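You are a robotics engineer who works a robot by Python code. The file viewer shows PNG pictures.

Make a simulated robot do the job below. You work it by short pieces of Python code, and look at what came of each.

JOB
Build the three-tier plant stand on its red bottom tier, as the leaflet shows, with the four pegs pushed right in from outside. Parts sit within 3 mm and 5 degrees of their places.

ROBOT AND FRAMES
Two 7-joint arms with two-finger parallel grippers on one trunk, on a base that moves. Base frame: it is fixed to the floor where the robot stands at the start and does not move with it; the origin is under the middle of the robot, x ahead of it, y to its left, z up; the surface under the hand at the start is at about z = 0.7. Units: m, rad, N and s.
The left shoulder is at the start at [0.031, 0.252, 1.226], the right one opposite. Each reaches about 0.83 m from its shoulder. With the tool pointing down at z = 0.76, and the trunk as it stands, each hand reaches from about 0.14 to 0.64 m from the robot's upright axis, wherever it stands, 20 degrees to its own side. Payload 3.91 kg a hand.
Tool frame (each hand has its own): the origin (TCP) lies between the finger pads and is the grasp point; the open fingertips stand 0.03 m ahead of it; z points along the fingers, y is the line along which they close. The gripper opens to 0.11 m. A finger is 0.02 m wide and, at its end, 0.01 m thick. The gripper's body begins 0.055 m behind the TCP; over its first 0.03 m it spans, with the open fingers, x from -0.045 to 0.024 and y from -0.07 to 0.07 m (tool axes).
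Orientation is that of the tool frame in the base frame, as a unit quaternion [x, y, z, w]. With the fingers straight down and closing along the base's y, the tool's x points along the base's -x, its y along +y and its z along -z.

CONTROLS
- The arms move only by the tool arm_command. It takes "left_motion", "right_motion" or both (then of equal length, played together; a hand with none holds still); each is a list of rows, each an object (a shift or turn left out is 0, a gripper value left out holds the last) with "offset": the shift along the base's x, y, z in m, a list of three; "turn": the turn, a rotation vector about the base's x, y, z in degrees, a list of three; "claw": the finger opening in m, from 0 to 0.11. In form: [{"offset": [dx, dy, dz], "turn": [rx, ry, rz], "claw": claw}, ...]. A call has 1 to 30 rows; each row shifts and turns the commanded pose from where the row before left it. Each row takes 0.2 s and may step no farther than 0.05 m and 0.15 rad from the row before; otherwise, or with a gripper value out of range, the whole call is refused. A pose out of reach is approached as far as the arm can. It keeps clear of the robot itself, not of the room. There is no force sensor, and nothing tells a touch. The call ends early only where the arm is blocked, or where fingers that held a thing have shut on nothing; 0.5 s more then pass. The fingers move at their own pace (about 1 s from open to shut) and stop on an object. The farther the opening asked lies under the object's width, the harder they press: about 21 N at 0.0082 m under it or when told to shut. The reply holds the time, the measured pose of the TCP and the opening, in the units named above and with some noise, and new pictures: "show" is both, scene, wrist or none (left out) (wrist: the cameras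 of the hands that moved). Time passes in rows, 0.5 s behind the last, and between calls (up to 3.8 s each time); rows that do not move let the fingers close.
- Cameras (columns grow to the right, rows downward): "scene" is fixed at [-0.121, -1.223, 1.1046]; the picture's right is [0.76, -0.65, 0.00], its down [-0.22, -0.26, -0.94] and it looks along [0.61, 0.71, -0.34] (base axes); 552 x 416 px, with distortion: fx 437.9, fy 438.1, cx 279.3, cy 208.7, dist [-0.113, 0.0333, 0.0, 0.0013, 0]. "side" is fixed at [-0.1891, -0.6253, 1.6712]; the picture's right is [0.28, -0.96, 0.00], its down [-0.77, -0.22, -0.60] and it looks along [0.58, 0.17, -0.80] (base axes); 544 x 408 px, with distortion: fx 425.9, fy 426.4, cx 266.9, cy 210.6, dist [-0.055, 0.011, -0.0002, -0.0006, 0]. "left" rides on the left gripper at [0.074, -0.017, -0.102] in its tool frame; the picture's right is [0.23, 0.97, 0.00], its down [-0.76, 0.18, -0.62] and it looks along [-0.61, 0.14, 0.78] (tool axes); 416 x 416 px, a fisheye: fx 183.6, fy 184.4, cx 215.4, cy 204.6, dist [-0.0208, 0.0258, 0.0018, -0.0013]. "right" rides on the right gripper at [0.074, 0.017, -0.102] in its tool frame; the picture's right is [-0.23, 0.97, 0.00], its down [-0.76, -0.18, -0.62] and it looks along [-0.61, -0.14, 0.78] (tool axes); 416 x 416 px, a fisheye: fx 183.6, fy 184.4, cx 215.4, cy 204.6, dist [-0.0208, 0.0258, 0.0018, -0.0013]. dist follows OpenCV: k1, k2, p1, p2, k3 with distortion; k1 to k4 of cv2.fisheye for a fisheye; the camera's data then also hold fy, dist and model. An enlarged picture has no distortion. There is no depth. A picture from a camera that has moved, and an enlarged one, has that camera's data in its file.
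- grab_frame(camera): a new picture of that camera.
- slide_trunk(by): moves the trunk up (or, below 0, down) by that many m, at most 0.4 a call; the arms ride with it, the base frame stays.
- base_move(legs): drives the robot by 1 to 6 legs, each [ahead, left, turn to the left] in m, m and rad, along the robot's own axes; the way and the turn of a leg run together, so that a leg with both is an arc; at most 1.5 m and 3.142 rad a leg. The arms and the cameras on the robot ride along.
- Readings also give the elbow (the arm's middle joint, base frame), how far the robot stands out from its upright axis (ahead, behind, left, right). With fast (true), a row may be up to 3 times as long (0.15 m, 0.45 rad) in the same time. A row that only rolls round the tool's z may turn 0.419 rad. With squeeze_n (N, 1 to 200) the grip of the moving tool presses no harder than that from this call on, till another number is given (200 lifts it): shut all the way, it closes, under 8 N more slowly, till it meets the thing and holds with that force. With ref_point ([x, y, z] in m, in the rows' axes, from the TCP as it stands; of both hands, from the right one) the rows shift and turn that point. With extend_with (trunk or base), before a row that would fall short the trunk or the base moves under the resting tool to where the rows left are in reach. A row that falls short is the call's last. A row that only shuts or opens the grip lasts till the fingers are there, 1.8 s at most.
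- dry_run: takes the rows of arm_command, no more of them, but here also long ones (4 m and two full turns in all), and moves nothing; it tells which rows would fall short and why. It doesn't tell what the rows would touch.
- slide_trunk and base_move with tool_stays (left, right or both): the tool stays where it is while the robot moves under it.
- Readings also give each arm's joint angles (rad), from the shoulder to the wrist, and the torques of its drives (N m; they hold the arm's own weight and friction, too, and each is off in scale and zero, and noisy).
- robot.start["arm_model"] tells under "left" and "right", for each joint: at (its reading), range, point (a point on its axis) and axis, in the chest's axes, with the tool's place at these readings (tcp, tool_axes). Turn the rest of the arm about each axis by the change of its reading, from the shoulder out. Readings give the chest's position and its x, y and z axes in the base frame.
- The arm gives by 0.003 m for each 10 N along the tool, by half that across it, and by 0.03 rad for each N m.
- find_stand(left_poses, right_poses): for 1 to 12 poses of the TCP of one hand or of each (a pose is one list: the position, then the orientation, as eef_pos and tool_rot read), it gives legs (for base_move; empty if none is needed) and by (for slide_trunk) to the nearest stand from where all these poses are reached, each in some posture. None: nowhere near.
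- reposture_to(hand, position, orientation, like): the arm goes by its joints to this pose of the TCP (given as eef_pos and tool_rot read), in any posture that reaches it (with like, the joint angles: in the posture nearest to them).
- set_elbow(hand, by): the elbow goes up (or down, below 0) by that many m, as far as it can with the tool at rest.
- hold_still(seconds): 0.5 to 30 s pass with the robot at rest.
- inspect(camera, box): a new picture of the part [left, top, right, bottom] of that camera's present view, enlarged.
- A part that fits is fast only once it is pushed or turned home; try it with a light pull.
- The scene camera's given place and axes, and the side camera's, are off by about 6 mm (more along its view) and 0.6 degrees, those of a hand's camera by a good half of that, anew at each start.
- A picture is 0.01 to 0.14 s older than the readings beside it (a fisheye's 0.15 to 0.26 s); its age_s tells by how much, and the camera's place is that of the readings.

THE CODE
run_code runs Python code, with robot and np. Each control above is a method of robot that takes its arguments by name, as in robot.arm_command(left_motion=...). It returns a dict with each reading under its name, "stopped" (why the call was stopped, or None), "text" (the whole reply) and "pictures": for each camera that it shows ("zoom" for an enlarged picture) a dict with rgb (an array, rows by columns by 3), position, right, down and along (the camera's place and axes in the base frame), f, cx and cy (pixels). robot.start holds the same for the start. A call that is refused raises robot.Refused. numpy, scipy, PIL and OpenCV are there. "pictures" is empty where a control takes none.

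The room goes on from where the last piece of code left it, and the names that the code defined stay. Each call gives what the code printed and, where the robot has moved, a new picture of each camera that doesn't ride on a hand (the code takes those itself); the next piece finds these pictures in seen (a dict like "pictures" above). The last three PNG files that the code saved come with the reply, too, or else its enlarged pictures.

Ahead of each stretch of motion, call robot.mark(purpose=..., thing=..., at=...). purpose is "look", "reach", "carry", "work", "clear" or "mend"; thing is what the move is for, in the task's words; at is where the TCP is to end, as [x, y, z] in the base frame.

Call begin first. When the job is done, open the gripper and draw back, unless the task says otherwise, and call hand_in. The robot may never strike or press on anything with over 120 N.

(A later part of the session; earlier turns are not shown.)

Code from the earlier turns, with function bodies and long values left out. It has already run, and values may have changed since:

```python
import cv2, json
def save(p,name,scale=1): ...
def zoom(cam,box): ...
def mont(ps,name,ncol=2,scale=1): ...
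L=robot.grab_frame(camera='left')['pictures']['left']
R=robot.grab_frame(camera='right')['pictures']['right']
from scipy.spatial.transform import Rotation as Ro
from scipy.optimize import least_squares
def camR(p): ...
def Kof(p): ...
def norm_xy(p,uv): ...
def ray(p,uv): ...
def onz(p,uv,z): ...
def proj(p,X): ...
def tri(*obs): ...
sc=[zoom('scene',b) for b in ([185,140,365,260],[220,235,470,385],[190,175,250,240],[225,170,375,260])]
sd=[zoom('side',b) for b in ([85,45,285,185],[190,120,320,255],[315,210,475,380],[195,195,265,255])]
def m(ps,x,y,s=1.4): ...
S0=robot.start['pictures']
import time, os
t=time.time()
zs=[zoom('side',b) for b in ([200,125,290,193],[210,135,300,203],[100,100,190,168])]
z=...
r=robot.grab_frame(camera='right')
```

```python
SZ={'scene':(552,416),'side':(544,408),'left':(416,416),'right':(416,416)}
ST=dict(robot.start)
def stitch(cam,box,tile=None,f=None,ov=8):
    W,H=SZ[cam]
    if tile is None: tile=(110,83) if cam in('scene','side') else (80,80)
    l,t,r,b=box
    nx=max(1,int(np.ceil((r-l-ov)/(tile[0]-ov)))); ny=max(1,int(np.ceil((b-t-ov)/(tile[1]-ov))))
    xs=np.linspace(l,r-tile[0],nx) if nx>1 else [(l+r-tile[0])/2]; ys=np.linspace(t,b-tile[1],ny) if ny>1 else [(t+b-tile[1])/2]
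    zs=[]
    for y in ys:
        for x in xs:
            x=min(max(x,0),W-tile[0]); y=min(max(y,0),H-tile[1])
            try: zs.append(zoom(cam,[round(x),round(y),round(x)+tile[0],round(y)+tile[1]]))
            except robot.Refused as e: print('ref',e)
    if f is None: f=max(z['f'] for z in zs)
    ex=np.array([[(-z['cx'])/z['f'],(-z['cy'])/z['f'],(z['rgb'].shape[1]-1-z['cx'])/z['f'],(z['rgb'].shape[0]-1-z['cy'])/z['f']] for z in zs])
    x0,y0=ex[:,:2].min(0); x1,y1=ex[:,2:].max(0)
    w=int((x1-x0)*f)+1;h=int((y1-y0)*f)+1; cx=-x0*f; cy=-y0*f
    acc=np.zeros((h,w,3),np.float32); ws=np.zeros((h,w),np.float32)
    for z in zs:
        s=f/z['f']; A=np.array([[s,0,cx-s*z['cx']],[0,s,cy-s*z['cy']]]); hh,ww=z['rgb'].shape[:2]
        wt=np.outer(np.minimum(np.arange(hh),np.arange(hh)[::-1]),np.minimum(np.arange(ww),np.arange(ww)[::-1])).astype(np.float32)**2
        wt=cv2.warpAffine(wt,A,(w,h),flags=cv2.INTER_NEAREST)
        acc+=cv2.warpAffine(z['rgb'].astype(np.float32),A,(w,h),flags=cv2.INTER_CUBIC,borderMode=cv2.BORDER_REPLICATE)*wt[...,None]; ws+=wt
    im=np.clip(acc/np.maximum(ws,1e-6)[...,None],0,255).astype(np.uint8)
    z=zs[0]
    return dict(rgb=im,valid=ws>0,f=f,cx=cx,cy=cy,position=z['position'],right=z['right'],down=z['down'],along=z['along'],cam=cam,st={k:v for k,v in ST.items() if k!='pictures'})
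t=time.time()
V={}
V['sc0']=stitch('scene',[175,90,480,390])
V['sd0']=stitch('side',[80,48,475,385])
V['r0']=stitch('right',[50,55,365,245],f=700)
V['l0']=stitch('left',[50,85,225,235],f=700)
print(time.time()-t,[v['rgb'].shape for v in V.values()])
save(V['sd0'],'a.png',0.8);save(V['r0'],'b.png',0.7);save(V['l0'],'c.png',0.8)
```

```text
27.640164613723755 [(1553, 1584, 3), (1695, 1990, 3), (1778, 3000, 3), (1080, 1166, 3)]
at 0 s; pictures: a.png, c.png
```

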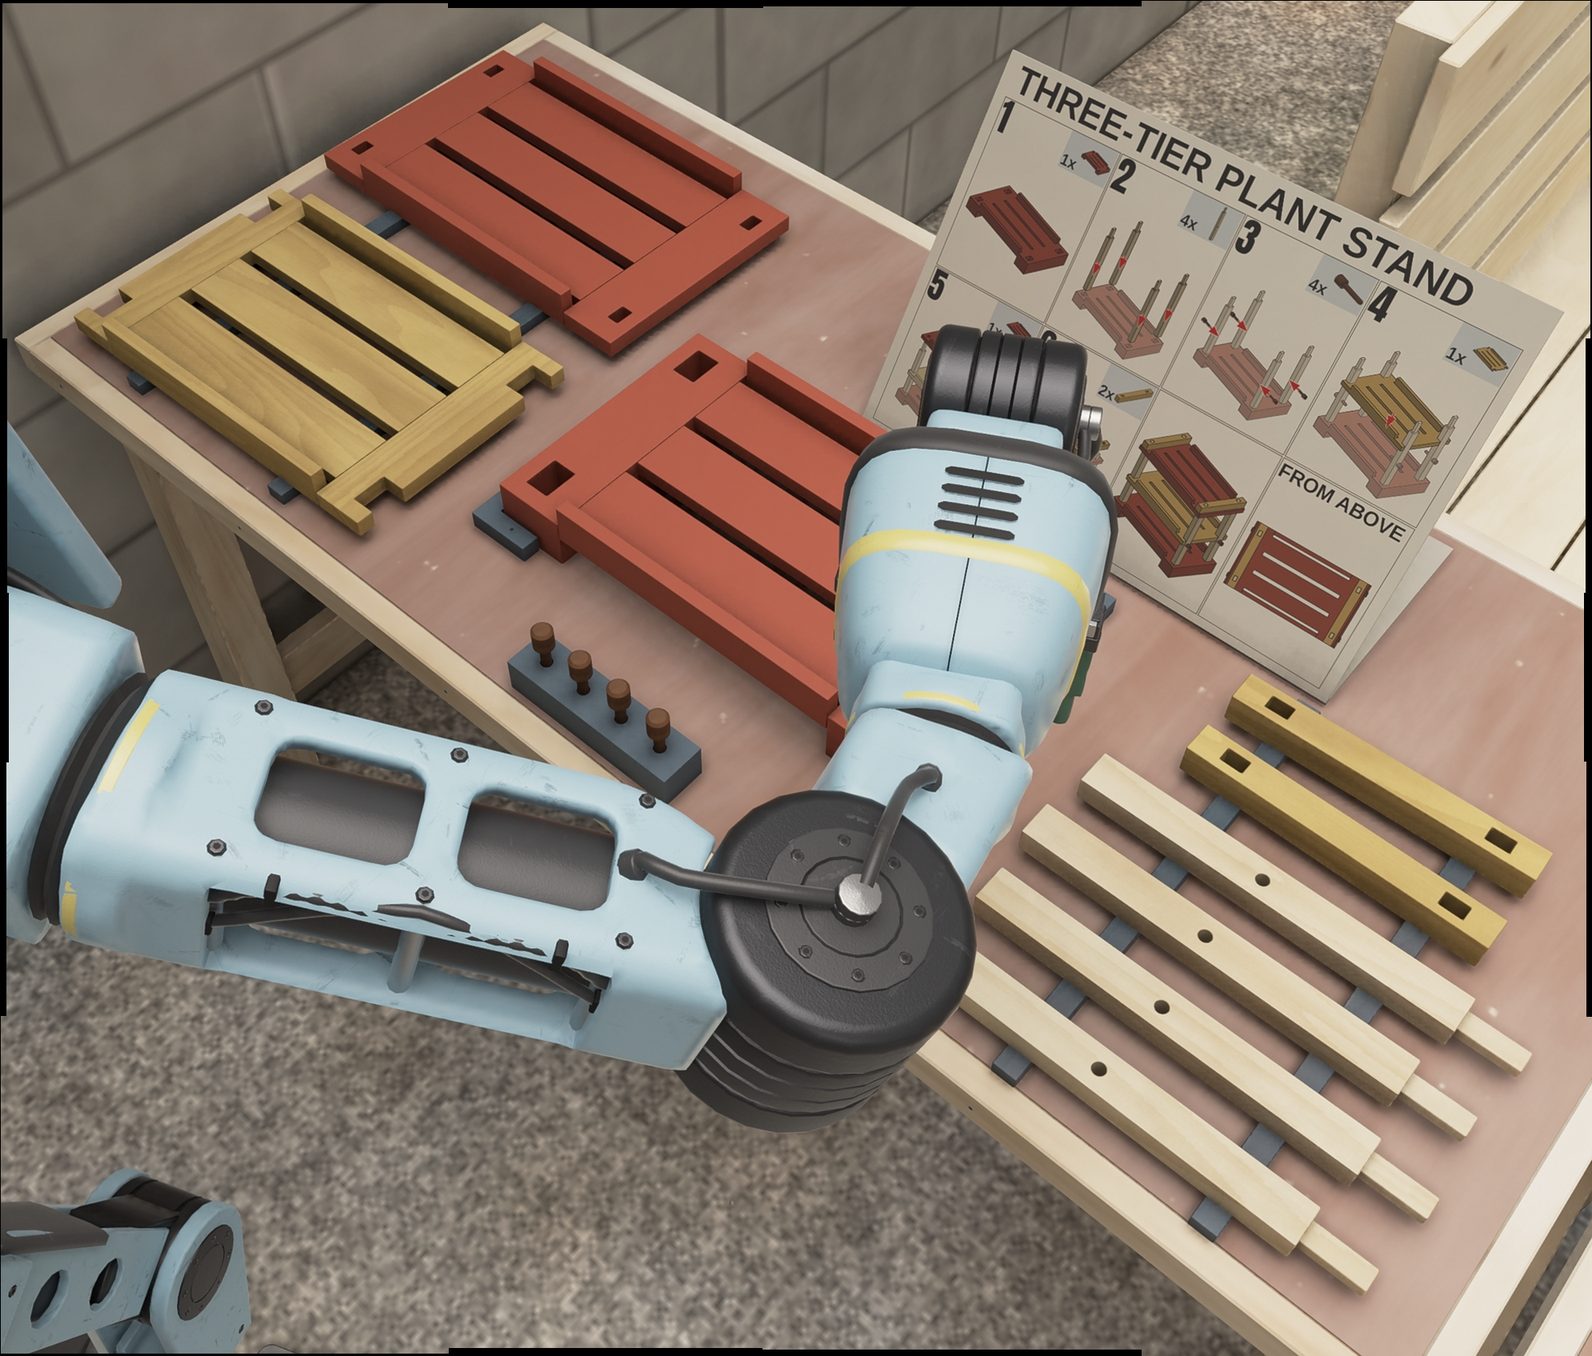

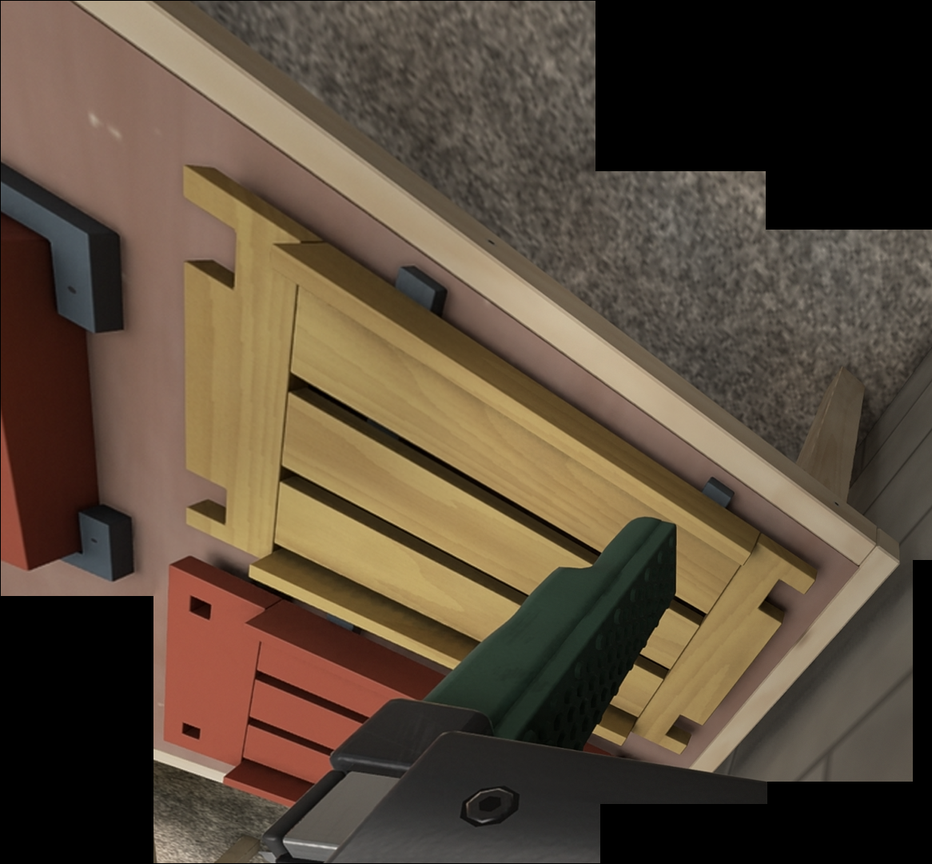

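```python
save(V['sc0'],'a.png',1.0);save(V['r0'],'b.png',0.6)
```

```text
at 0 s; pictures: a.png, b.png
```

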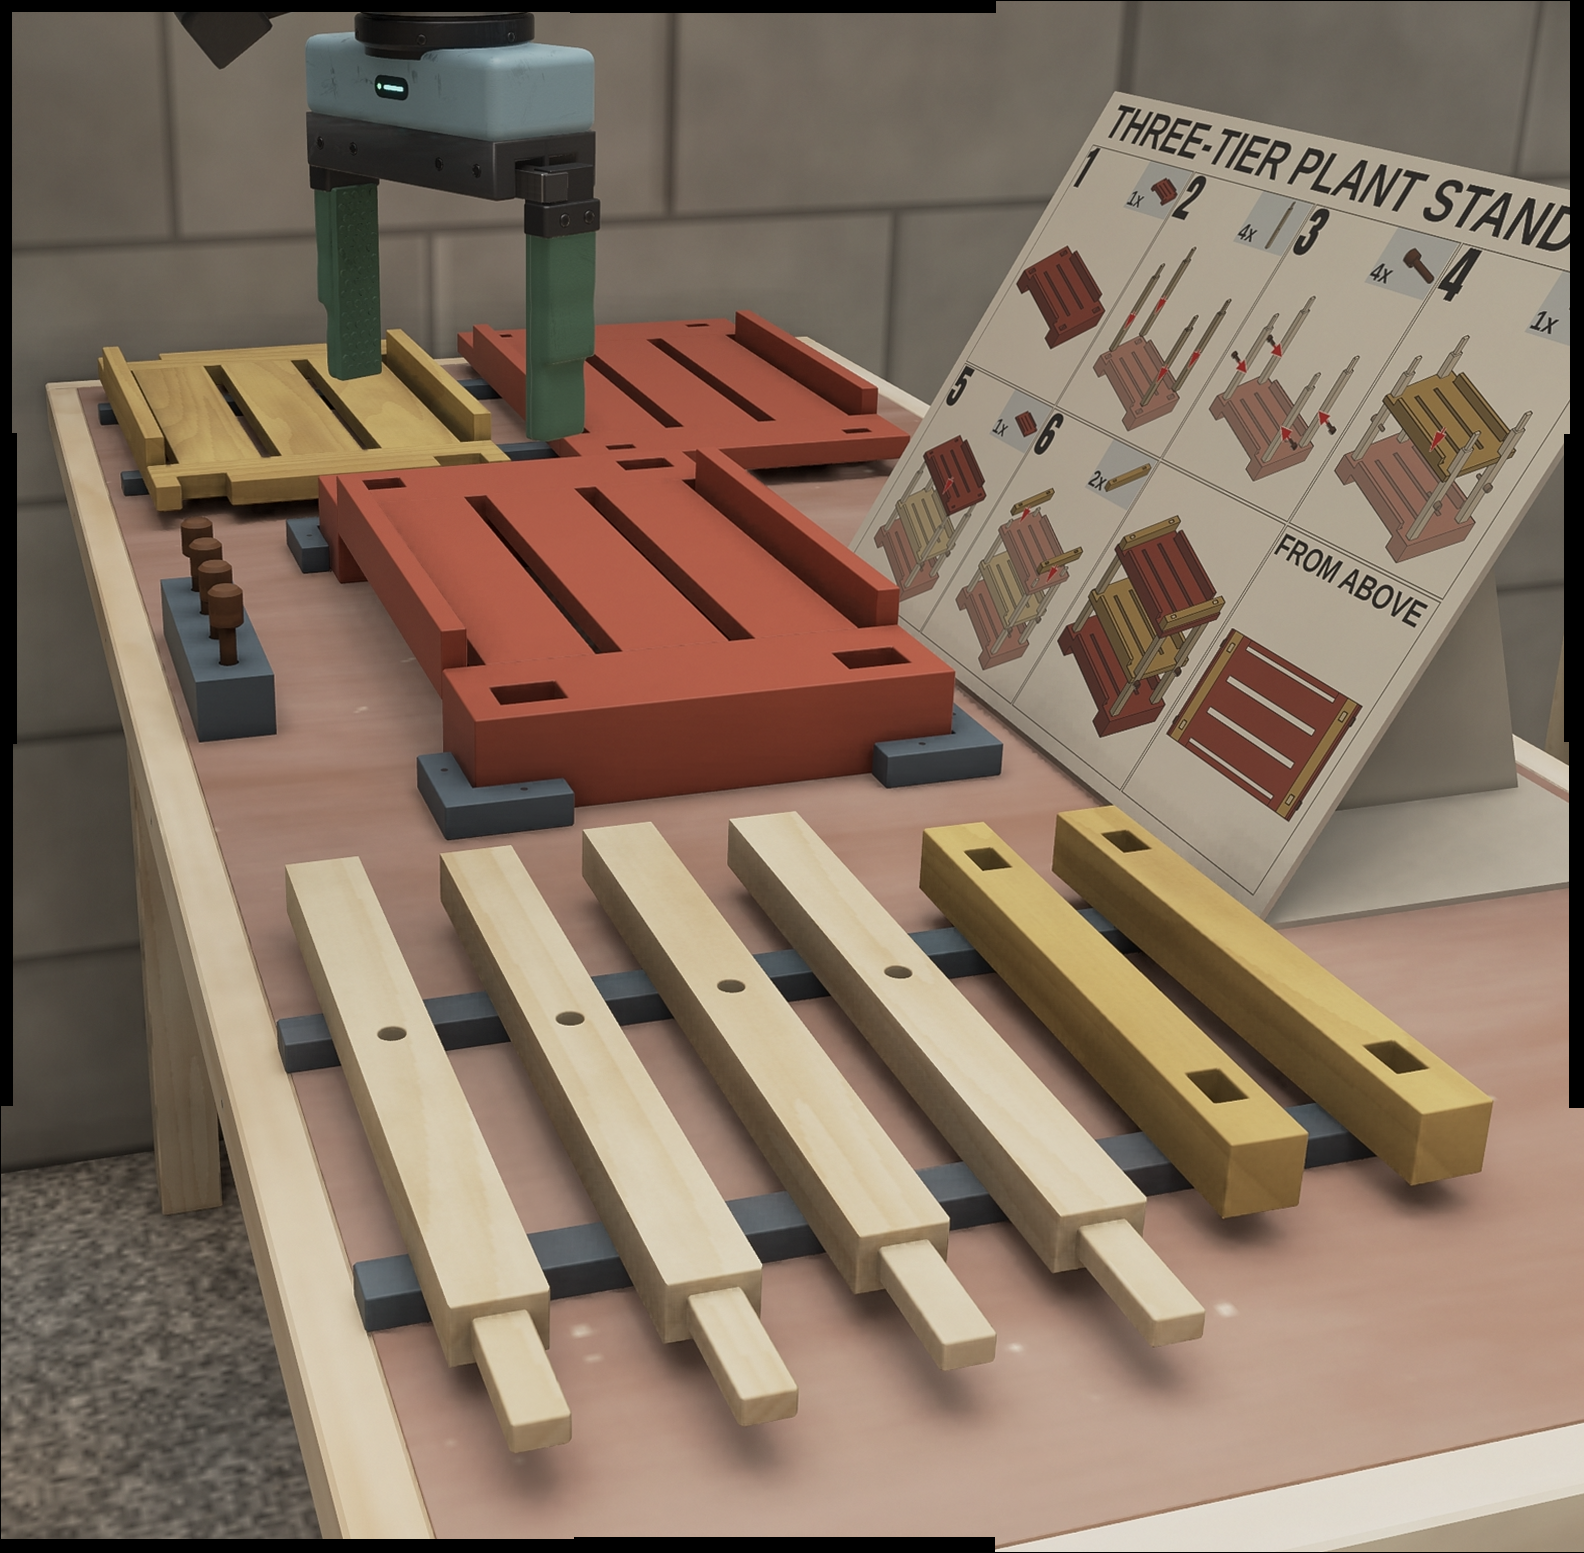

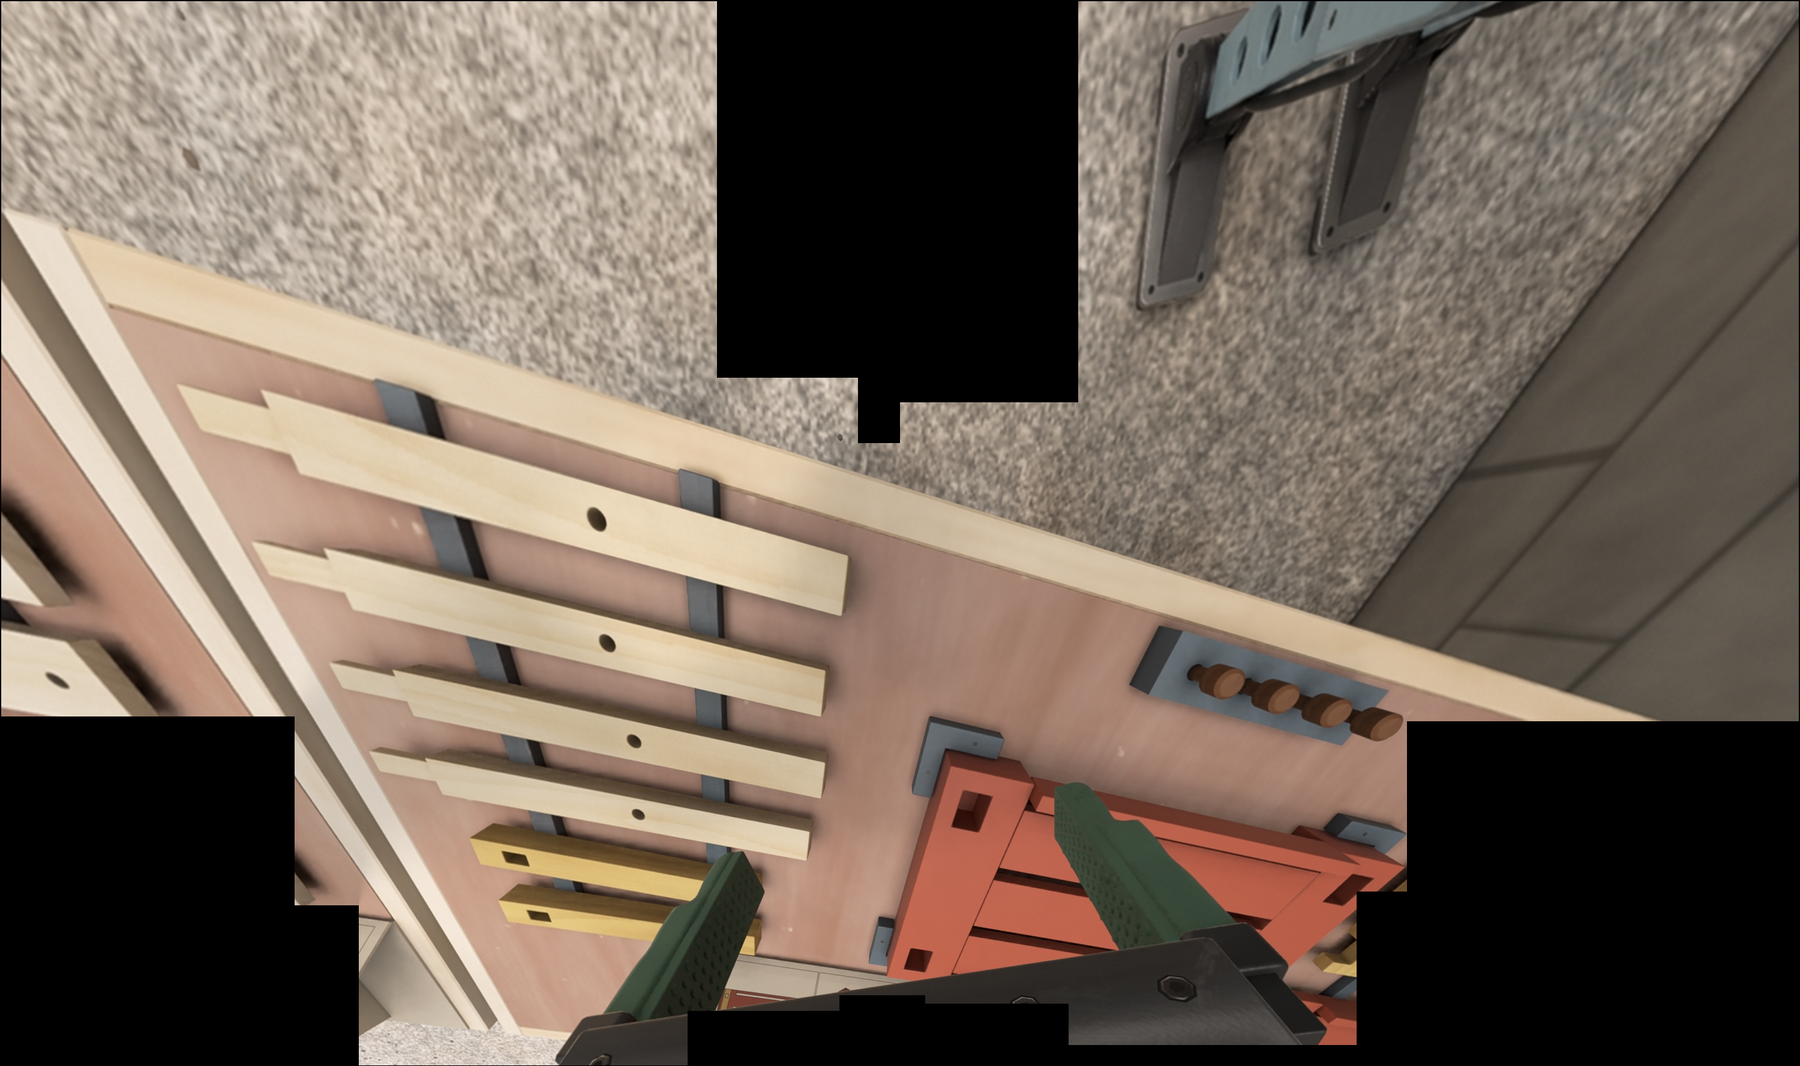

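```python
YAW=np.radians(-25.2)
RT=Ro.from_euler('z',YAW).as_matrix()   # table frame (u,v,z) -> base
def T2B(p): return np.array(p,float)@RT.T
def B2T(p): return np.array(p,float)@RT
P=dict(hw=.107,hl=.197,ei=.14,su=.08,sv=.17,sa=.014,sb=.011,rt=.01,rh=.018,pa=.013,pb=.01,pl=.25,tl=.045,ta=.008,tb=.005,ph=.12,
 rl=.107,rw=.013,rH=.025,ma=.009,mb=.006,hlY=.18,eiY=.14,n1=.064,n2=.096,nv=.157,th=.016,hlT=.197,maT=.01,mbT=.007,thT=.016,s1=.025,s2=.037,zt=.7,pegz=.763,hr=.008,hh=.016,sr=.004,holer=.0045)
def setpose(n,u,v,z,yaw=0,rx=0,ry=0):
    for k,x in zip(('u','v','z','yaw','rx','ry'),(u,v,z,yaw,rx,ry)): P[n+'.'+k]=x
setpose('B',.72,-.135,.74);setpose('Y',.64,.3,.72);setpose('T',.9,.3,.72)
for i,(u,v) in enumerate([(.53,-.42),(.59,-.425),(.65,-.42),(.71,-.425)]): setpose('P%d'%(i+1),u,v,.718,0,np.pi/2)
setpose('R1',.77,-.56,.732,np.pi/2);setpose('R2',.83,-.56,.732,np.pi/2)
for i in range(4): setpose('G%d'%(i+1),.525,-.076-.036*i,.763)
for c in SZ:
    for k in range(6): P['%s.%d'%(c,k)]=0.
def pose(n,Q=None):
    Q=Q or P
    return Ro.from_euler('ZYX',[Q[n+'.yaw'],Q[n+'.ry'],Q[n+'.rx']]).as_matrix(),np.array([Q[n+'.u'],Q[n+'.v'],Q[n+'.z']])
def campose(vn,Q=None):
    "camera pose in table frame, corrected"
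    Q=Q or P; v=V[vn]; c=v['cam']
    if '_R' not in v: v['_R']=RT.T@camR(v); v['_t']=B2T(v['position'])
    d=np.array([Q['%s.%d'%(c,k)] for k in range(6)])
    R_=v['_R']@Ro.from_rotvec(d[3:]).as_matrix(); t=v['_t']+v['_R']@d[:3]
    if vn+'.0' in Q:
        d=np.array([Q['%s.%d'%(vn,k)] for k in range(6)]); dR=Ro.from_rotvec(d[3:]).as_matrix()
        c0=B2T(v['st'][c+'_eef_pos']); R_=dR@R_; t=c0+dR@(t-c0)+d[:3]
    return R_,t
def vproj(vn,X,Q=None,cp=None):
    R_,t=cp or campose(vn,Q); v=V[vn]; c=(np.array(X,float).reshape(-1,3)-t)@R_
    return c[:,:2]/c[:,2:]*v['f']*(1+(Q or P).get(v['cam']+'.f',0))+[v['cx'],v['cy']]
PT=[]
def add(vn,part,s,lst):
    for e,uv in lst: PT.append((vn,part,compile(e,'e','eval'),(np.array(uv,float)+.5)/s-.5,e))
add('sc0','B',1,[('-hw,-hl,0',(476,721)),('hw,-hl,0',(955,671)),('-hw,hl,0',(319,477)),('-hw,-ei,0',(442,670)),('-hw,-ei,rh',(441,631)),('-hw+rt,-ei,rh',(466,629)),('hw,-ei,rh',(898,588)),('hw-rt,-ei,rh',(878,590)),
('-su-sa,-sv+sb,0',(490,688)),('-su+sa,-sv+sb,0',(556,681)),('-su+sa,-sv-sb,0',(568,698)),('-su-sa,-sv-sb,0',(501,705)),
('su-sa,-sv+sb,0',(832,653)),('su+sa,-sv+sb,0',(892,647)),('su+sa,-sv-sb,0',(910,662)),('su-sa,-sv-sb,0',(849,669)),
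('su-sa,sv+sb,0',(616,461)),('su+sa,sv+sb,0',(662,457)),('su+sa,sv-sb,0',(673,466)),('su-sa,sv-sb,0',(626,470)),('-s2,-ei,0',(595,654)),('-s1,-ei,0',(622,651)),('s1,-ei,0',(729,640)),('s2,-ei,0',(754,638))])
add('sd0','B',.8,[('-hw,hl,0',(501,487)),('hw,hl,0',(699,334)),('-su-sa,sv+sb,0',(527,482)),('-su+sa,sv+sb,0',(555,461)),('-su+sa,sv-sb,0',(575,474)),('-su-sa,sv-sb,0',(547,496)),
('su-sa,sv+sb,0',(674,368)),('su+sa,sv+sb,0',(699,350)),('su+sa,sv-sb,0',(718,362)),('su-sa,sv-sb,0',(693,381))])
add('r0','B',.6,[('-su-sa,-sv-sb,0',(963,790)),('-su-sa,-sv+sb,0',(993,795)),('-su+sa,-sv+sb,0',(979,831)),('-su+sa,-sv-sb,0',(952,826)),('su-sa,-sv-sb,0',(909,948)),('su-sa,-sv+sb,0',(932,951)),('su+sa,-sv+sb,0',(926,973)),('su+sa,-sv-sb,0',(903,970))])
E=['-pa,pb,0','pa,pb,0','-pa,pb,pl','pa,pb,pl','-pa,-pb,pl','-ta,tb,pl+tl','ta,tb,pl+tl','-ta,-tb,pl+tl','0,pb,ph']
for n,l in dict(P1=[(286,865),(359,857),(449,1298),(549,1285),(449,1366),(511,1424),(571,1414),(511,1453),(391,1033)],P2=[(440,854),(512,846),(666,1283),(761,1268),(666,1342),(741,1400),(798,1390),(741,1428),(570,1018)],P3=[(583,829),(652,822),(857,1235),(949,1220),(855,1293),(944,1346),(997,1336),(943,1372),(731,986)],P4=[(729,819),(796,812),(1059,1214),(1146,1199),(1056,1273),(1154,1321),(1205,1311),(1153,1347),(898,972)]).items(): add('sc0',n,1,zip(E,l))
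E2=[E[i] for i in (0,1,2,3,5,6,8)]
add('sd0','P1',.8,zip(E2[2:],[(1301,1241),(1321,1213),(1367,1288),(1379,1271),(1099,1069)]))
for n,l in dict(P2=[(979,892),(1001,868),(1361,1168),(1380,1141),(1428,1216),(1440,1199),(1162,1007)],P3=[(1023,827),(1045,804),(1401,1088),(1419,1063),(1466,1133),(1478,1117),(1205,936)],P4=[(1080,776),(1102,754),(1456,1026),(1474,1001),(1521,1070),(1532,1055),(1262,880)]).items(): add('sd0',n,.8,zip(E2,l))
E3=[E[i] for i in (0,1,2,3,8)]
for n,l in dict(P1=[(848,556),(842,615),(262,391),(299,473),(596,519)],P2=[(826,668),(821,716),(326,549),(354,610),(607,643)],P3=[(825,762),(821,797),(393,671),(414,714),(634,741)],P4=[(810,831),(807,860),(426,760),(442,794),(638,814)]).items(): add('r0',n,.6,zip(E3,l))
ER=['rl,rw,0','rl,-rw,0','-rl,rw,0','-rl,-rw,0','-rl,rw,-rH','su+ma,mb,0','su+ma,-mb,0','su-ma,-mb,0','su-ma,mb,0','-su+ma,mb,0','-su+ma,-mb,0','-su-ma,-mb,0','-su-ma,mb,0']
add('sc0','R1',1,zip(ER,[(921,829),(983,822),(1229,1146),(1307,1133),(1223,1218),(964,850),(995,847),(1012,866),(981,870),(1185,1073),(1223,1068),(1251,1097),(1212,1103)]))
add('sc0','R2',1,zip(ER,[(1057,813),(1116,806),(1422,1114),(1495,1101),(1413,1186),(1101,833),(1131,830),(1151,848),(1120,852),(1364,1044),(1400,1039),(1429,1067),(1393,1073)]))
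ER2=ER[:4]+['su,0,0','-su,0,0']
add('sd0','R1',.8,zip(ER2,[(1186,749),(1205,726),(1489,947),(1506,922),(1235,760),(1454,905)]));add('sd0','R2',.8,zip(ER2,[(1232,696),(1251,675),(1535,877),(1552,853),(1279,707),(1501,839)]))
add('r0','R1',.6,[('-su,0,0',(515,858))]);add('r0','R2',.6,[('-su,0,0',(539,916))])
add('sd0','Y',.8,[('-hw,-hlY,0',(359,521)),('-n2,-hlY,0',(373,511)),('hw,-hlY,0',(564,368)),('n2,-hlY,0',(551,377)),('-n1,-hlY,0',(404,489)),('n1,-hlY,0',(524,399)),('-hw,hlY,0',(75,316)),('hw,hlY,0',(281,189)),('-n1,hlY,0',(119,291)),('n1,hlY,0',(241,213)),('-n1,-nv,0',(385,477)),('-hw,-hlY,-th',(362,535))])
add('l0','Y',.8,[('-hw,-hlY,0',(184,166)),('-n2,-hlY,0',(184,196)),('-n1,-hlY,0',(185,262)),('-n1,-nv,0',(234,289)),('-n2,-nv,0',(236,229)),('n1,-hlY,0',(187,467)),('n2,-hlY,0',(187,508)),('hw,-hlY,0',(187,524)),('n2,-nv,0',(224,525)),('-hw,hlY,0',(817,574)),('hw,hlY,0',(680,754))])
add('sc0','Y',1,[('-hw,-hlY,0',(156,488)),('-n2,-hlY,0',(181,486)),('-n1,-hlY,0',(231,482)),('-hw,-hlY,-th',(158,511)),('-n1,hlY,0',(160,354)),('-hw,-eiY,rh',(143,438)),('hw,-eiY,rh',(490,412)),('hw,eiY,rh',(401,329)),('-hw,eiY,rh',(103,347))])
add('sd0','T',.8,[('-hw,-hlT,0',(610,344)),('hw,-hlT,0',(789,217)),('-hw,hlT,0',(325,156)),('hw,hlT,0',(503,51)),('-su,-sv,0',(620,315)),('su,-sv,0',(750,222)),('-su,sv,0',(362,148)),('su,sv,0',(493,71))])
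add('l0','T',.8,[('-hw,-hlT,0',(170,564)),('hw,-hlT,0',(164,741)),('-su,-sv,0',(200,607)),('su,-sv,0',(191,731))])
add('sc0','T',1,[('hw,-hlT,0',(910,436)),('-su,-sv,0',(619,447)),('su,-sv,0',(857,431)),('su,sv,0',(697,325)),('-hw,hlT,0',(458,335))])
for i,(a,b,c) in enumerate(zip([(542,630),(580,658),(618,687),(658,717)],[(196,523),(205,543),(215,566),(226,589)],[(1386,725),(1335,711),(1284,697),(1229,682)])):
    n='G%d'%(i+1);add('sd0',n,.8,[('0,0,0',a)]);add('sc0',n,1,[('0,0,0',b)]);add('r0',n,.6,[('0,0,0',c)])
PRI={}
for c in SZ:
    s=1 if c in('scene','side') else .55
    for k,x in enumerate([.004,.004,.008,.006,.006,.006]): PRI['%s.%d'%(c,k)]=(0,x*s)
parts=['B','Y','T','P1','P2','P3','P4','R1','R2']
free=list(PRI)+[k for k in 'hw hl ei su sv sa sb rt rh pa pb pl tl ta tb ph rl rw rH ma mb hlY eiY n1 n2 nv th hlT s1 s2'.split()]+[n+'.'+k for n in parts for k in('u','v','z','yaw')]+['G%d.%s'%(i,k) for i in (1,2,3,4) for k in 'uvz']
def ptres(Q):
    cps={vn:campose(vn,Q) for vn in set(p[0] for p in PT)}; ps={n:pose(n,Q) for n in set(p[1] for p in PT)}
    return np.array([vproj(vn,ps[n][0]@np.array(eval(e,{},Q))+ps[n][1],Q,cps[vn])[0]-uv for vn,n,e,uv,_ in PT])
def fun(x):
    Q={**P,**dict(zip(free,x))}
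    return np.r_[ptres(Q).ravel()/1.5,[(Q[k]-m_)/s for k,(m_,s) in PRI.items()]]
s=least_squares(fun,[P[k] for k in free],x_scale=.01); s=least_squares(fun,s.x,x_scale=.01,loss='soft_l1')
P.update(zip(free,s.x)); r=ptres(P); print(np.sqrt((r**2).mean()))
for p,e in zip(PT,r):
    if np.abs(e).max()>3: print(p[0],p[1],p[4],e)
print({k:round(float(P[k]),4) for k in free})
```

```text
1.396232087814007
sd0 B -hw,hl,0 [-0.6304 -3.2956]
r0 B su-sa,-sv-sb,0 [ 3.6071 -0.0315]
sc0 P1 -pa,pb,pl [-0.2449  6.7434]
sd0 P1 -pa,pb,pl [-6.7456  2.8234]
sd0 P1 pa,pb,pl [-0.8346 -7.6739]
sd0 P2 -pa,pb,0 [-3.8228  3.1831]
sd0 P2 -pa,pb,pl [-4.7506  6.1656]
sd0 P2 pa,pb,pl [ 0.634  -3.3267]
sd0 P3 -pa,pb,0 [-0.965  3.424]
sd0 P3 -pa,pb,pl [-4.4977  6.2035]
sd0 P3 pa,pb,pl [ 0.6777 -3.3197]
sd0 P3 -ta,tb,pl+tl [-0.2624  3.3217]
sd0 P4 -pa,pb,pl [-3.3173  4.5351]
sd0 P4 pa,pb,pl [ 0.3393 -3.0972]
r0 P2 -pa,pb,0 [-0.8452  4.6561]
sd0 R1 rl,-rw,0 [ 3.3416 -2.1921]
l0 Y hw,hlY,0 [ 1.3287 -3.1857]
{'scene.0': -0.0002, 'scene.1': 0.0044, 'scene.2': 0.0108, 'scene.3': 0.0065, 'scene.4': 0.0046, 'scene.5': 0.0023, 'side.0': -0.0031, 'side.1': 0.0007, 'side.2': -0.003, 'side.3': -0.001, 'side.4': 0.0023, 'side.5': -0.0028, 'left.0': -0.0006, 'left.1': 0.0013, 'left.2': 0.0004, 'left.3': 0.0003, 'left.4': -0.0003, 'left.5': -0.0013, 'right.0': -0.0006, 'right.1': -0.0002, 'right.2': -0.0027, 'right.3': 0.0076, 'right.4': 0.0049, 'right.5': -0.0021, 'hw': 0.1103, 'hl': 0.19, 'ei': 0.1281, 'su': 0.0807, 'sv': 0.1663, 'sa': 0.0148, 'sb': 0.0106, 'rt': 0.0109, 'rh': 0.0182, 'pa': 0.0136, 'pb': 0.0097, 'pl': 0.2716, 'tl': 0.0428, 'ta': 0.0075, 'tb': 0.0043, 'ph': 0.1312, 'rl': 0.1105, 'rw': 0.0126, 'rH': 0.0254, 'ma': 0.0079, 'mb': 0.0065, 'hlY': 0.1754, 'eiY': 0.128, 'n1': 0.0649, 'n2': 0.0959, 'nv': 0.1556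, 'th': 0.0145, 'hlT': 0.1843, 's1': 0.026, 's2': 0.0386, 'B.u': 0.7248, 'B.v': -0.1305, 'B.z': 0.7418, 'B.yaw': -0.001, 'Y.u': 0.6345, 'Y.v': 0.3015, 'Y.z': 0.7243, 'Y.yaw': 0.0155, 'T.u': 0.906, 'T.v': 0.301, 'T.z': 0.724, 'T.yaw': -0.019, 'P1.u': 0.5328, 'P1.v': -0.4068, 'P1.z': 0.7188, 'P1.yaw': -0.0029, 'P2.u': 0.5914, 'P2.v': -0.4129, 'P2.z': 0.7181, 'P2.yaw': -0.0025, 'P3.u': 0.6498, 'P3.v': -0.407, 'P3.z': 0.7181, 'P3.yaw': -0.0025, 'P4.u': 0.7082, 'P4.v': -0.413, 'P4.z': 0.7181, 'P4.yaw': -0.0019, 'R1.u': 0.7691, 'R1.v': -0.5647, 'R1.z': 0.7339, 'R1.yaw': 1.5528, 'R2.u': 0.8301, 'R2.v': -0.5646, 'R2.z': 0.7336, 'R2.yaw': 1.5876, 'G1.u': 0.5282, 'G1.v': -0.0756, 'G1.z': 0.7622, 'G2.u': 0.5281, 'G2.v': -0.1128, 'G2.z': 0.7629, 'G3.u': 0.528, 'G3.v': -0.1481, 'G3.z': 0.7625, 'G4.u': 0.528, 'G4.v': -0.1851, 'G4.z': 0.7631}
at 0 s; pictures: none, as the robot has not moved
```

```python
from scipy.ndimage import map_coordinates, gaussian_filter1d, binary_erosion
from types import SimpleNamespace as NS
def rect(cx,cy,a,b,z):
    c=[(cx-a,cy-b,z),(cx+a,cy-b,z),(cx+a,cy+b,z),(cx-a,cy+b,z)]; return [(c[i],c[(i+1)%4]) for i in range(4)]
def boxe(x0,x1,y0,y1,z0,z1,bottom=True):
    cx,cy,a,b=(x0+x1)/2,(y0+y1)/2,(x1-x0)/2,(y1-y0)/2
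    return rect(cx,cy,a,b,z1)+(rect(cx,cy,a,b,z0) if bottom else [])+[((x,y,z0),(x,y,z1)) for x in(x0,x1) for y in (y0,y1)]
def circ(c,e1,e2,r,n=16):
    c,e1,e2=map(np.array,(c,e1,e2)); r=r/np.cos(np.pi/n); p=[c+r*(np.cos(a)*e1+np.sin(a)*e2) for a in np.arange(n+1)*2*np.pi/n]; return [(p[i],p[i+1]) for i in range(n)]
SG=[(a,b) for a in(-1,1) for b in(-1,1)]
def tiercommon(q):
    e=[];b=[]
    for s in(-1,1):
        x0,x1=sorted((s*q.hw,s*(q.hw-q.rt))); e+=boxe(x0,x1,-q.ei,q.ei,0,q.rh,False); b.append((x0,x1,-q.ei,q.ei,0,q.rh))
        e+=rect(s*(q.s1+q.s2)/2,0,(q.s2-q.s1)/2,q.ei,0)
    return e,b
def geom(n,Q):
    q=NS(**{k:v for k,v in Q.items() if '.' not in k}); k=n[0]
    if k=='B':
        e,b=tiercommon(q)
        for a,c in SG:
            e+=rect(a*q.su,c*q.sv,q.sa,q.sb,0)+[((a*q.hw,c*q.ei,0),(a*q.hw,c*q.hl,0)),((a*q.hw,c*q.hl,0),(a*q.hw,c*q.hl,-.024))]
        e+=[((-q.hw,c*q.hl,0),(q.hw,c*q.hl,0)) for c in(-1,1)]
        b+=[(-q.hw,q.hw,-q.hl,q.hl,-.04,0)]
    elif k=='T':
        e,b=tiercommon(q)
        for a,c in SG:
            e+=rect(a*q.su,c*q.sv,q.maT,q.mbT,0)+[((a*q.hw,c*q.ei,0),(a*q.hw,c*q.hlT,0)),((a*q.hw,c*q.hlT,0),(a*q.hw,c*q.hlT,-q.th))]
        e+=[((-q.hw,c*q.hlT,0),(q.hw,c*q.hlT,0)) for c in(-1,1)]+rect(0,0,q.hw,q.hlT,-q.th)
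        b+=[(-q.hw,q.hw,-q.hlT,q.hlT,-q.th,0)]
    elif k=='Y':
        e,b=tiercommon(q)
        for c in(-1,1):
            pl_=[(-q.hw,q.ei),(-q.hw,q.hlY),(-q.n2,q.hlY),(-q.n2,q.nv),(-q.n1,q.nv),(-q.n1,q.hlY),(q.n1,q.hlY),(q.n1,q.nv),(q.n2,q.nv),(q.n2,q.hlY),(q.hw,q.hlY),(q.hw,q.ei)]
            for z in(0,-q.th): e+=[((p[0],c*p[1],z),(r[0],c*r[1],z)) for p,r in zip(pl_[:-1],pl_[1:])]
            e+=[((p[0],c*p[1],0),(p[0],c*p[1],-q.th)) for p in pl_ if p[1]==q.hlY]+[((c*q.hw,-q.ei,-q.th),(c*q.hw,q.ei,-q.th))]
        b+=[(-q.hw,q.hw,-q.nv,q.nv,-q.th,0),(-q.n1,q.n1,-q.hlY,q.hlY,-q.th,0),(q.n2,q.hw,-q.hlY,q.hlY,-q.th,0),(-q.hw,-q.n2,-q.hlY,q.hlY,-q.th,0)]
    elif k=='P':
        b=[(-q.pa,q.pa,-q.pb,q.pb,0,q.pl),(-q.ta,q.ta,-q.tb,q.tb,q.pl,q.pl+q.tl)]
        e=boxe(*b[0])+boxe(*b[1],False)+circ((0,q.pb,q.ph),(1,0,0),(0,0,1),q.holer)+circ((0,-q.pb,q.ph),(1,0,0),(0,0,1),q.holer)
    elif k=='R':
        b=[(-q.rl,q.rl,-q.rw,q.rw,-q.rH,0)]; e=boxe(*b[0])+rect(q.su,0,q.ma,q.mb,0)+rect(-q.su,0,q.ma,q.mb,0)
    elif k=='G':
        b=[(-q.hr,q.hr,-q.hr,q.hr,-q.hh,0)];e=[((0,0,0),(0,0,-1e-5))]
    return np.array(e,float),np.array(b,float)
def hitbox(o,X,R_,t,b,sh=3e-4):
    ol=(o-t)@R_; d=(X-o)@R_; d=np.where(np.abs(d)<1e-12,1e-12,d)
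    lo=(np.array(b[0::2])+sh-ol)/d; hi=(np.array(b[1::2])-sh-ol)/d
    t0=np.minimum(lo,hi).max(1); t1=np.maximum(lo,hi).min(1)
    return (t0<t1)&(t0<1)&(t1>0)
AM=robot.start['arm_model']
def fk_chest(h,q):
    m_=AM[h]; R_=np.eye(3); t=np.zeros(3); pts=[];axs=[]
    for i in range(7):
        p=np.array(m_['point'][i]);a=np.array(m_['axis'][i]);a=a/np.linalg.norm(a)
        pts.append(R_@p+t);axs.append(R_@a)
        Ri=cv2.Rodrigues(a*(q[i]-m_['at'][i]))[0]; t=t+R_@(p-Ri@p); R_=R_@Ri
    return R_@np.array(m_['tool_axes']).T,R_@np.array(m_['tcp'])+t,np.array(pts),np.array(axs)
def chest(st): return RT.T@np.array(st['chest axes']).T,B2T(st['chest position'])
def tool(h,st=None):
    st=st or ST; return RT.T@Ro.from_quat(st[h+'_tool_rot']).as_matrix(),B2T(st[h+'_eef_pos'])
def robot_occl(o,X,st,cam):
    hit=np.zeros(len(X),bool); Rc,tc=chest(st)
    for h in('left','right'):
        R_,t=tool(h,st); g=st[h+'_finger_gap']/2
        bs=[(-.03,.026,-.073,.073,-.125,-.053),(-.012,.012,g-.001,g+.012,-.06,.032),(-.012,.012,-g-.012,-g+.001,-.06,.032),(-.014,.014,g-.001,g+.019,-.06,.005),(-.014,.014,-g-.019,-g+.001,-.06,.005)]
        if cam!=h: bs.append((.02,.105,-.045,.045,-.16,-.085))
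        for b in bs: hit|=hitbox(o,X,R_,t,b,0)
        if cam!=h:
            pts=fk_chest(h,st[h+'_joint angles'])[2]@Rc.T+tc
            for a,b,r in[(pts[1],pts[3],.075),(pts[3],pts[5],.07),(pts[5],t-R_[:,2]*.13,.05)]:
                for s in np.linspace(0,1,8):
                    c=a+(b-a)*s; d=X-o; l=np.clip(((c-o)@d.T)/(d*d).sum(1),0,1); hit|=np.linalg.norm(o+d*l[:,None]-c,axis=1)<r
    return hit
def samples(vn,names,step=10,Q=None):
    Q=Q or P; v=V[vn]; cp=campose(vn,Q); H,W=v['rgb'].shape[:2]; out={}
    if '_ok' not in v: v['_ok']=cv2.erode(v['valid'].astype(np.uint8),np.ones((21,21),np.uint8),borderValue=0)>0
    occ=[(pose(n,Q),geom(n,Q)[1]) for n in v['parts']]
    for n in names:
        if n[0]=='G' or n not in v['parts']: continue
        e,_=geom(n,Q); R_,t=pose(n,Q); A=e[:,0]@R_.T+t; B=e[:,1]@R_.T+t
        dist=np.linalg.norm((A+B)/2-cp[1],axis=1)
        ln=np.linalg.norm(np.cross(B-A,((A+B)/2-cp[1])/dist[:,None]),axis=1)*v['f']/dist
        idx=[];ts=[]
        for i,l in enumerate(ln):
            k=int(min(max(1,(l-6)//step),max(5,2*np.sqrt(l/step)))); idx+=[i]*k; m_=min(.5,5/max(l,1e-3)); ts+=list(m_+(1-2*m_)*(np.arange(k)+.5)/k)
        idx=np.array(idx);ts=np.array(ts); X=A[idx]+(B-A)[idx]*ts[:,None]
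        ok=((X-cp[1])@cp[0][:,2])>.02
        uv=vproj(vn,X,Q,cp); tg=vproj(vn,X+(B-A)[idx]*1e-3,Q,cp)-uv; tg/=np.linalg.norm(tg,axis=1)[:,None]+1e-12
        ok&=(uv[:,0]>0)&(uv[:,0]<W-1)&(uv[:,1]>0)&(uv[:,1]<H-1)
        ok[ok]&=v['_ok'][uv[ok,1].astype(int),uv[ok,0].astype(int)]
        for (Rb,tb_),bs in occ:
            for b in bs: ok&=~hitbox(cp[1],X,Rb,tb_,b,1e-4)
        ok&=~robot_occl(cp[1],X,v['st'],v['cam'])
        out[n]=(idx[ok],ts[ok],uv[ok],tg[ok],ln[idx[ok]])
    return out
def measure(vn,names,r=5,thr=2.0):
    v=V[vn]; M=[]; im=v['rgb']
    for n,(idx,ts,uv,tg,ln) in samples(vn,names).items():
        if not len(idx): continue
        nr=np.c_[-tg[:,1],tg[:,0]]; s=np.arange(-r-3,r+3.01,.5); a=np.linspace(-1,1,7)
        hw_=np.clip(ln/4,.7,4)
        pts=uv[:,None,None,:]+s[None,:,None,None]*nr[:,None,None,:]+a[None,None,:,None]*(tg*hw_[:,None])[:,None,None,:]
        pr=np.stack([map_coordinates(im[...,c],[pts[...,1],pts[...,0]],order=1,output=np.float32,mode='nearest').mean(2) for c in range(3)],-1)
        g=np.linalg.norm(gaussian_filter1d(pr,1.6,axis=1,order=1),axis=2)*2
        pk=np.zeros_like(g,bool); pk[:,1:-1]=(g[:,1:-1]>=g[:,:-2])&(g[:,1:-1]>g[:,2:]); pk&=np.abs(s)<=r
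        sc_=np.where(pk,g*np.exp(-.5*(s/r)**2*1.5),0); j=sc_.argmax(1); k=np.arange(len(j)); ok=(sc_[k,j]>0)&(g[k,j]>thr); j=np.clip(j,1,len(s)-2)
        y0,y1,y2=g[k,j-1],g[k,j],g[k,j+1]; off=s[j]+.5*.5*(y0-y2)/np.minimum(y0-2*y1+y2,-1e-9)
        w=np.clip(y1/10,.2,1)
        if ok.any(): M.append((vn,n,idx[ok],ts[ok],(uv+nr*off[:,None])[ok],nr[ok],w[ok]))
    return M
def eres(M,Q,G=None):
    cps={vn:campose(vn,Q) for vn in set(m_[0] for m_ in M)}; ns=set(m_[1] for m_ in M)
    G=G or {k:geom(k,Q)[0] for k in set(n[0] for n in ns)}; ps={n:pose(n,Q) for n in ns}; out=[]
    for vn,n,idx,ts,m_,nr,w in M:
        e=G[n[0]][idx]; X=(e[:,0]+(e[:,1]-e[:,0])*ts[:,None])@ps[n][0].T+ps[n][1]
        out.append(((vproj(vn,X,Q,cps[vn])-m_)*nr).sum(1)*w)
    return out
def fit(views,names,free,rs=(6,4,3),pri=None,extra=None,verbose=True):
    pri={**{k:v for k,v in PRI.items() if k in free},**(pri or {})}
    for k in free: pri.setdefault(k,(P[k],.02 if not k.endswith(('yaw','rx','ry')) else .1))
    for r in rs:
        M=sum([measure(vn,names,r) for vn in views],[])
        x=np.array([P[k] for k in free])
        def f(x,G=None):
            Q={**P,**dict(zip(free,x))}
            return np.concatenate(eres(M,Q,G)),np.r_[[(Q[k]-m_)/s for k,(m_,s) in pri.items()],extra(Q) if extra else []]
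        for it in range(4):
            Q={**P,**dict(zip(free,x))};G={k:geom(k,Q)[0] for k in 'BTYPR'}
            e0,p0=f(x,G)
            if it in(0,2):
                J=np.array([np.concatenate(f(x+1e-6*np.eye(len(x))[i],G if '.' in free[i] else None))-np.r_[e0,p0] for i in range(len(x))]).T/1e-6
            dx=np.zeros(len(x))
            for _ in range(5):
                e1=e0+J[:len(e0)]@dx; w=np.r_[1/np.sqrt(1+(e1/(.2*r+.2))**2)/1.5,np.ones(len(p0))]; Jw=J*w[:,None]
                dx=-np.linalg.solve(Jw.T@Jw,Jw.T@(np.r_[e0,p0]*w))
            x=x+dx
        P.update(zip(free,map(float,x)))
    sd_=np.sqrt(np.diag(np.linalg.inv(Jw.T@Jw)))
    if verbose:
        E_=eres(M,P); d={}
        for m_,e in zip(M,E_): d.setdefault(m_[0],[]).append(e)
        print({k:(len(np.concatenate(e)),round(float(np.median(np.abs(np.concatenate(e)))),2)) for k,e in d.items()})
    return dict(zip(free,sd_))
def overlay(vn,names=None,crop=None,scale=1.,pad=40):
    v=V[vn]; S=samples(vn,names or v['parts'],step=3); im=v['rgb']
    if crop is True:
        uv=np.concatenate([s[2] for s in S.values()]); crop=[*(uv.min(0)-pad),*(uv.max(0)+pad)]
    if crop is None: crop=[0,0,im.shape[1],im.shape[0]]
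    l,t,r,b=[max(0,int(c)) for c in crop]; im=im[t:b,l:r]
    if scale>20: scale=scale/max(im.shape[:2])
    im=cv2.resize(im,None,fx=scale,fy=scale,interpolation=cv2.INTER_CUBIC if scale>1 else cv2.INTER_AREA)
    for n,(idx,ts,uv,tg,ln) in S.items():
        for p,d in zip(uv,tg):
            p=(p-[l,t]+.5)*scale-.5; cv2.line(im,tuple(((p-d*2)*16).astype(int)),tuple(((p+d*2)*16).astype(int)),(0,255,255),1,cv2.LINE_AA,4)
    return im
for vn in V: V[vn]['parts']=list(parts)
dims='hw hl ei su sv sa sb rt rh pa pb pl tl ta tb ph rl rw rH ma mb hlY n1 n2 nv th hlT s1 s2 maT mbT holer'.split()
def pk(ns,ks=('u','v','z','yaw')): return [n+'.'+k for n in ns for k in ks]
def show(keys,sd_=None): print(', '.join('%s=%.1f'%(k,P[k]*1000)+('(%.1f)'%(sd_[k]*1000) if sd_ else '') for k in keys))
t=time.time(); fr=list(PRI)+dims+pk(parts); sd_=fit(list(V),parts,fr); print(time.time()-t); show(fr,sd_)
save(overlay('sd0',crop=True,scale=1600),'a.png');save(overlay('sc0',crop=True,scale=1500),'b.png');save(overlay('r0',crop=True,scale=1600),'c.png')
for h in('left','right'):
    Rc,tc=chest(ST);R_,t,_,_=fk_chest(h,ST[h+'_joint angles']);print(Rc@t+tc,tool(h)[1])
```

```text
{'sc0': (998, 0.19), 'sd0': (884, 0.13), 'r0': (442, 0.15), 'l0': (162, 0.16)}
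1.8899872303009033
scene.0=-1.3(2.2), scene.1=2.0(2.0), scene.2=8.9(3.6), scene.3=5.2(0.5), scene.4=8.0(1.6), scene.5=1.7(0.9), side.0=-2.2(2.0), side.1=-0.4(1.7), side.2=-2.8(3.5), side.3=-0.7(0.8), side.4=3.9(1.5), side.5=-1.8(1.4), left.0=-0.4(2.0), left.1=1.2(1.7), left.2=2.8(2.5), left.3=-0.2(2.1), left.4=-4.2(1.9), left.5=-6.5(1.5), right.0=-1.2(1.7), right.1=-0.7(1.4), right.2=-3.3(2.3), right.3=2.3(1.3), right.4=2.1(1.3), right.5=-4.0(1.4), hw=110.6(0.4), hl=191.2(0.6), ei=128.8(0.4), su=80.7(0.3), sv=166.3(0.5), sa=15.1(0.2), sb=10.9(0.2), rt=11.4(0.1), rh=18.1(0.1), pa=14.1(0.1), pb=9.9(0.1), pl=271.7(0.9), tl=42.2(0.2), ta=7.8(0.1), tb=4.3(0.1), ph=130.8(0.5), rl=110.6(0.4), rw=12.8(0.1), rH=25.1(0.2), ma=8.9(0.2), mb=5.9(0.1), hlY=175.9(0.6), n1=65.3(0.3), n2=96.0(0.4), nv=155.2(0.5), th=15.1(0.2), hlT=185.2(0.7), s1=26.0(0.1), s2=38.6(0.2), maT=9.0(0.4), mbT=5.7(0.4), holer=4.6(0.1), B.u=727.0(2.1), B.v=-132.1(1.6), B.z=743.5(2.3), B.yaw=-3.5(1.8), Y.u=637.9(2.2), Y.v=301.5(2.1), Y.z=725.1(2.3), Y.yaw=13.3(1.8), T.u=910.5(2.7), T.v=300.8(2.2), T.z=725.0(2.3), T.yaw=-21.7(1.9), P1.u=534.2(1.8), P1.v=-408.0(1.8), P1.z=719.9(2.3), P1.yaw=-4.5(1.7), P2.u=592.7(1.8), P2.v=-414.4(1.8), P2.z=720.0(2.3), P2.yaw=-4.6(1.8), P3.u=651.3(1.9), P3.v=-408.5(1.8), P3.z=719.9(2.3), P3.yaw=-4.3(1.8), P4.u=709.8(2.0), P4.v=-414.9(1.8), P4.z=720.0(2.3), P4.yaw=-4.4(1.8), R1.u=770.5(2.1), R1.v=-566.2(2.2), R1.z=735.8(2.3), R1.yaw=1549.8(2.0), R2.u=831.0(2.3), R2.v=-566.4(2.2), R2.z=735.8(2.3), R2.yaw=1584.5(2.0)
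[0.4032 0.4426 0.9777] [0.4027 0.4425 0.9782]
[ 0.5949 -0.3606  0.9223] [ 0.5949 -0.3617  0.9231]
at 0 s; pictures: a.png, b.png, c.png
```

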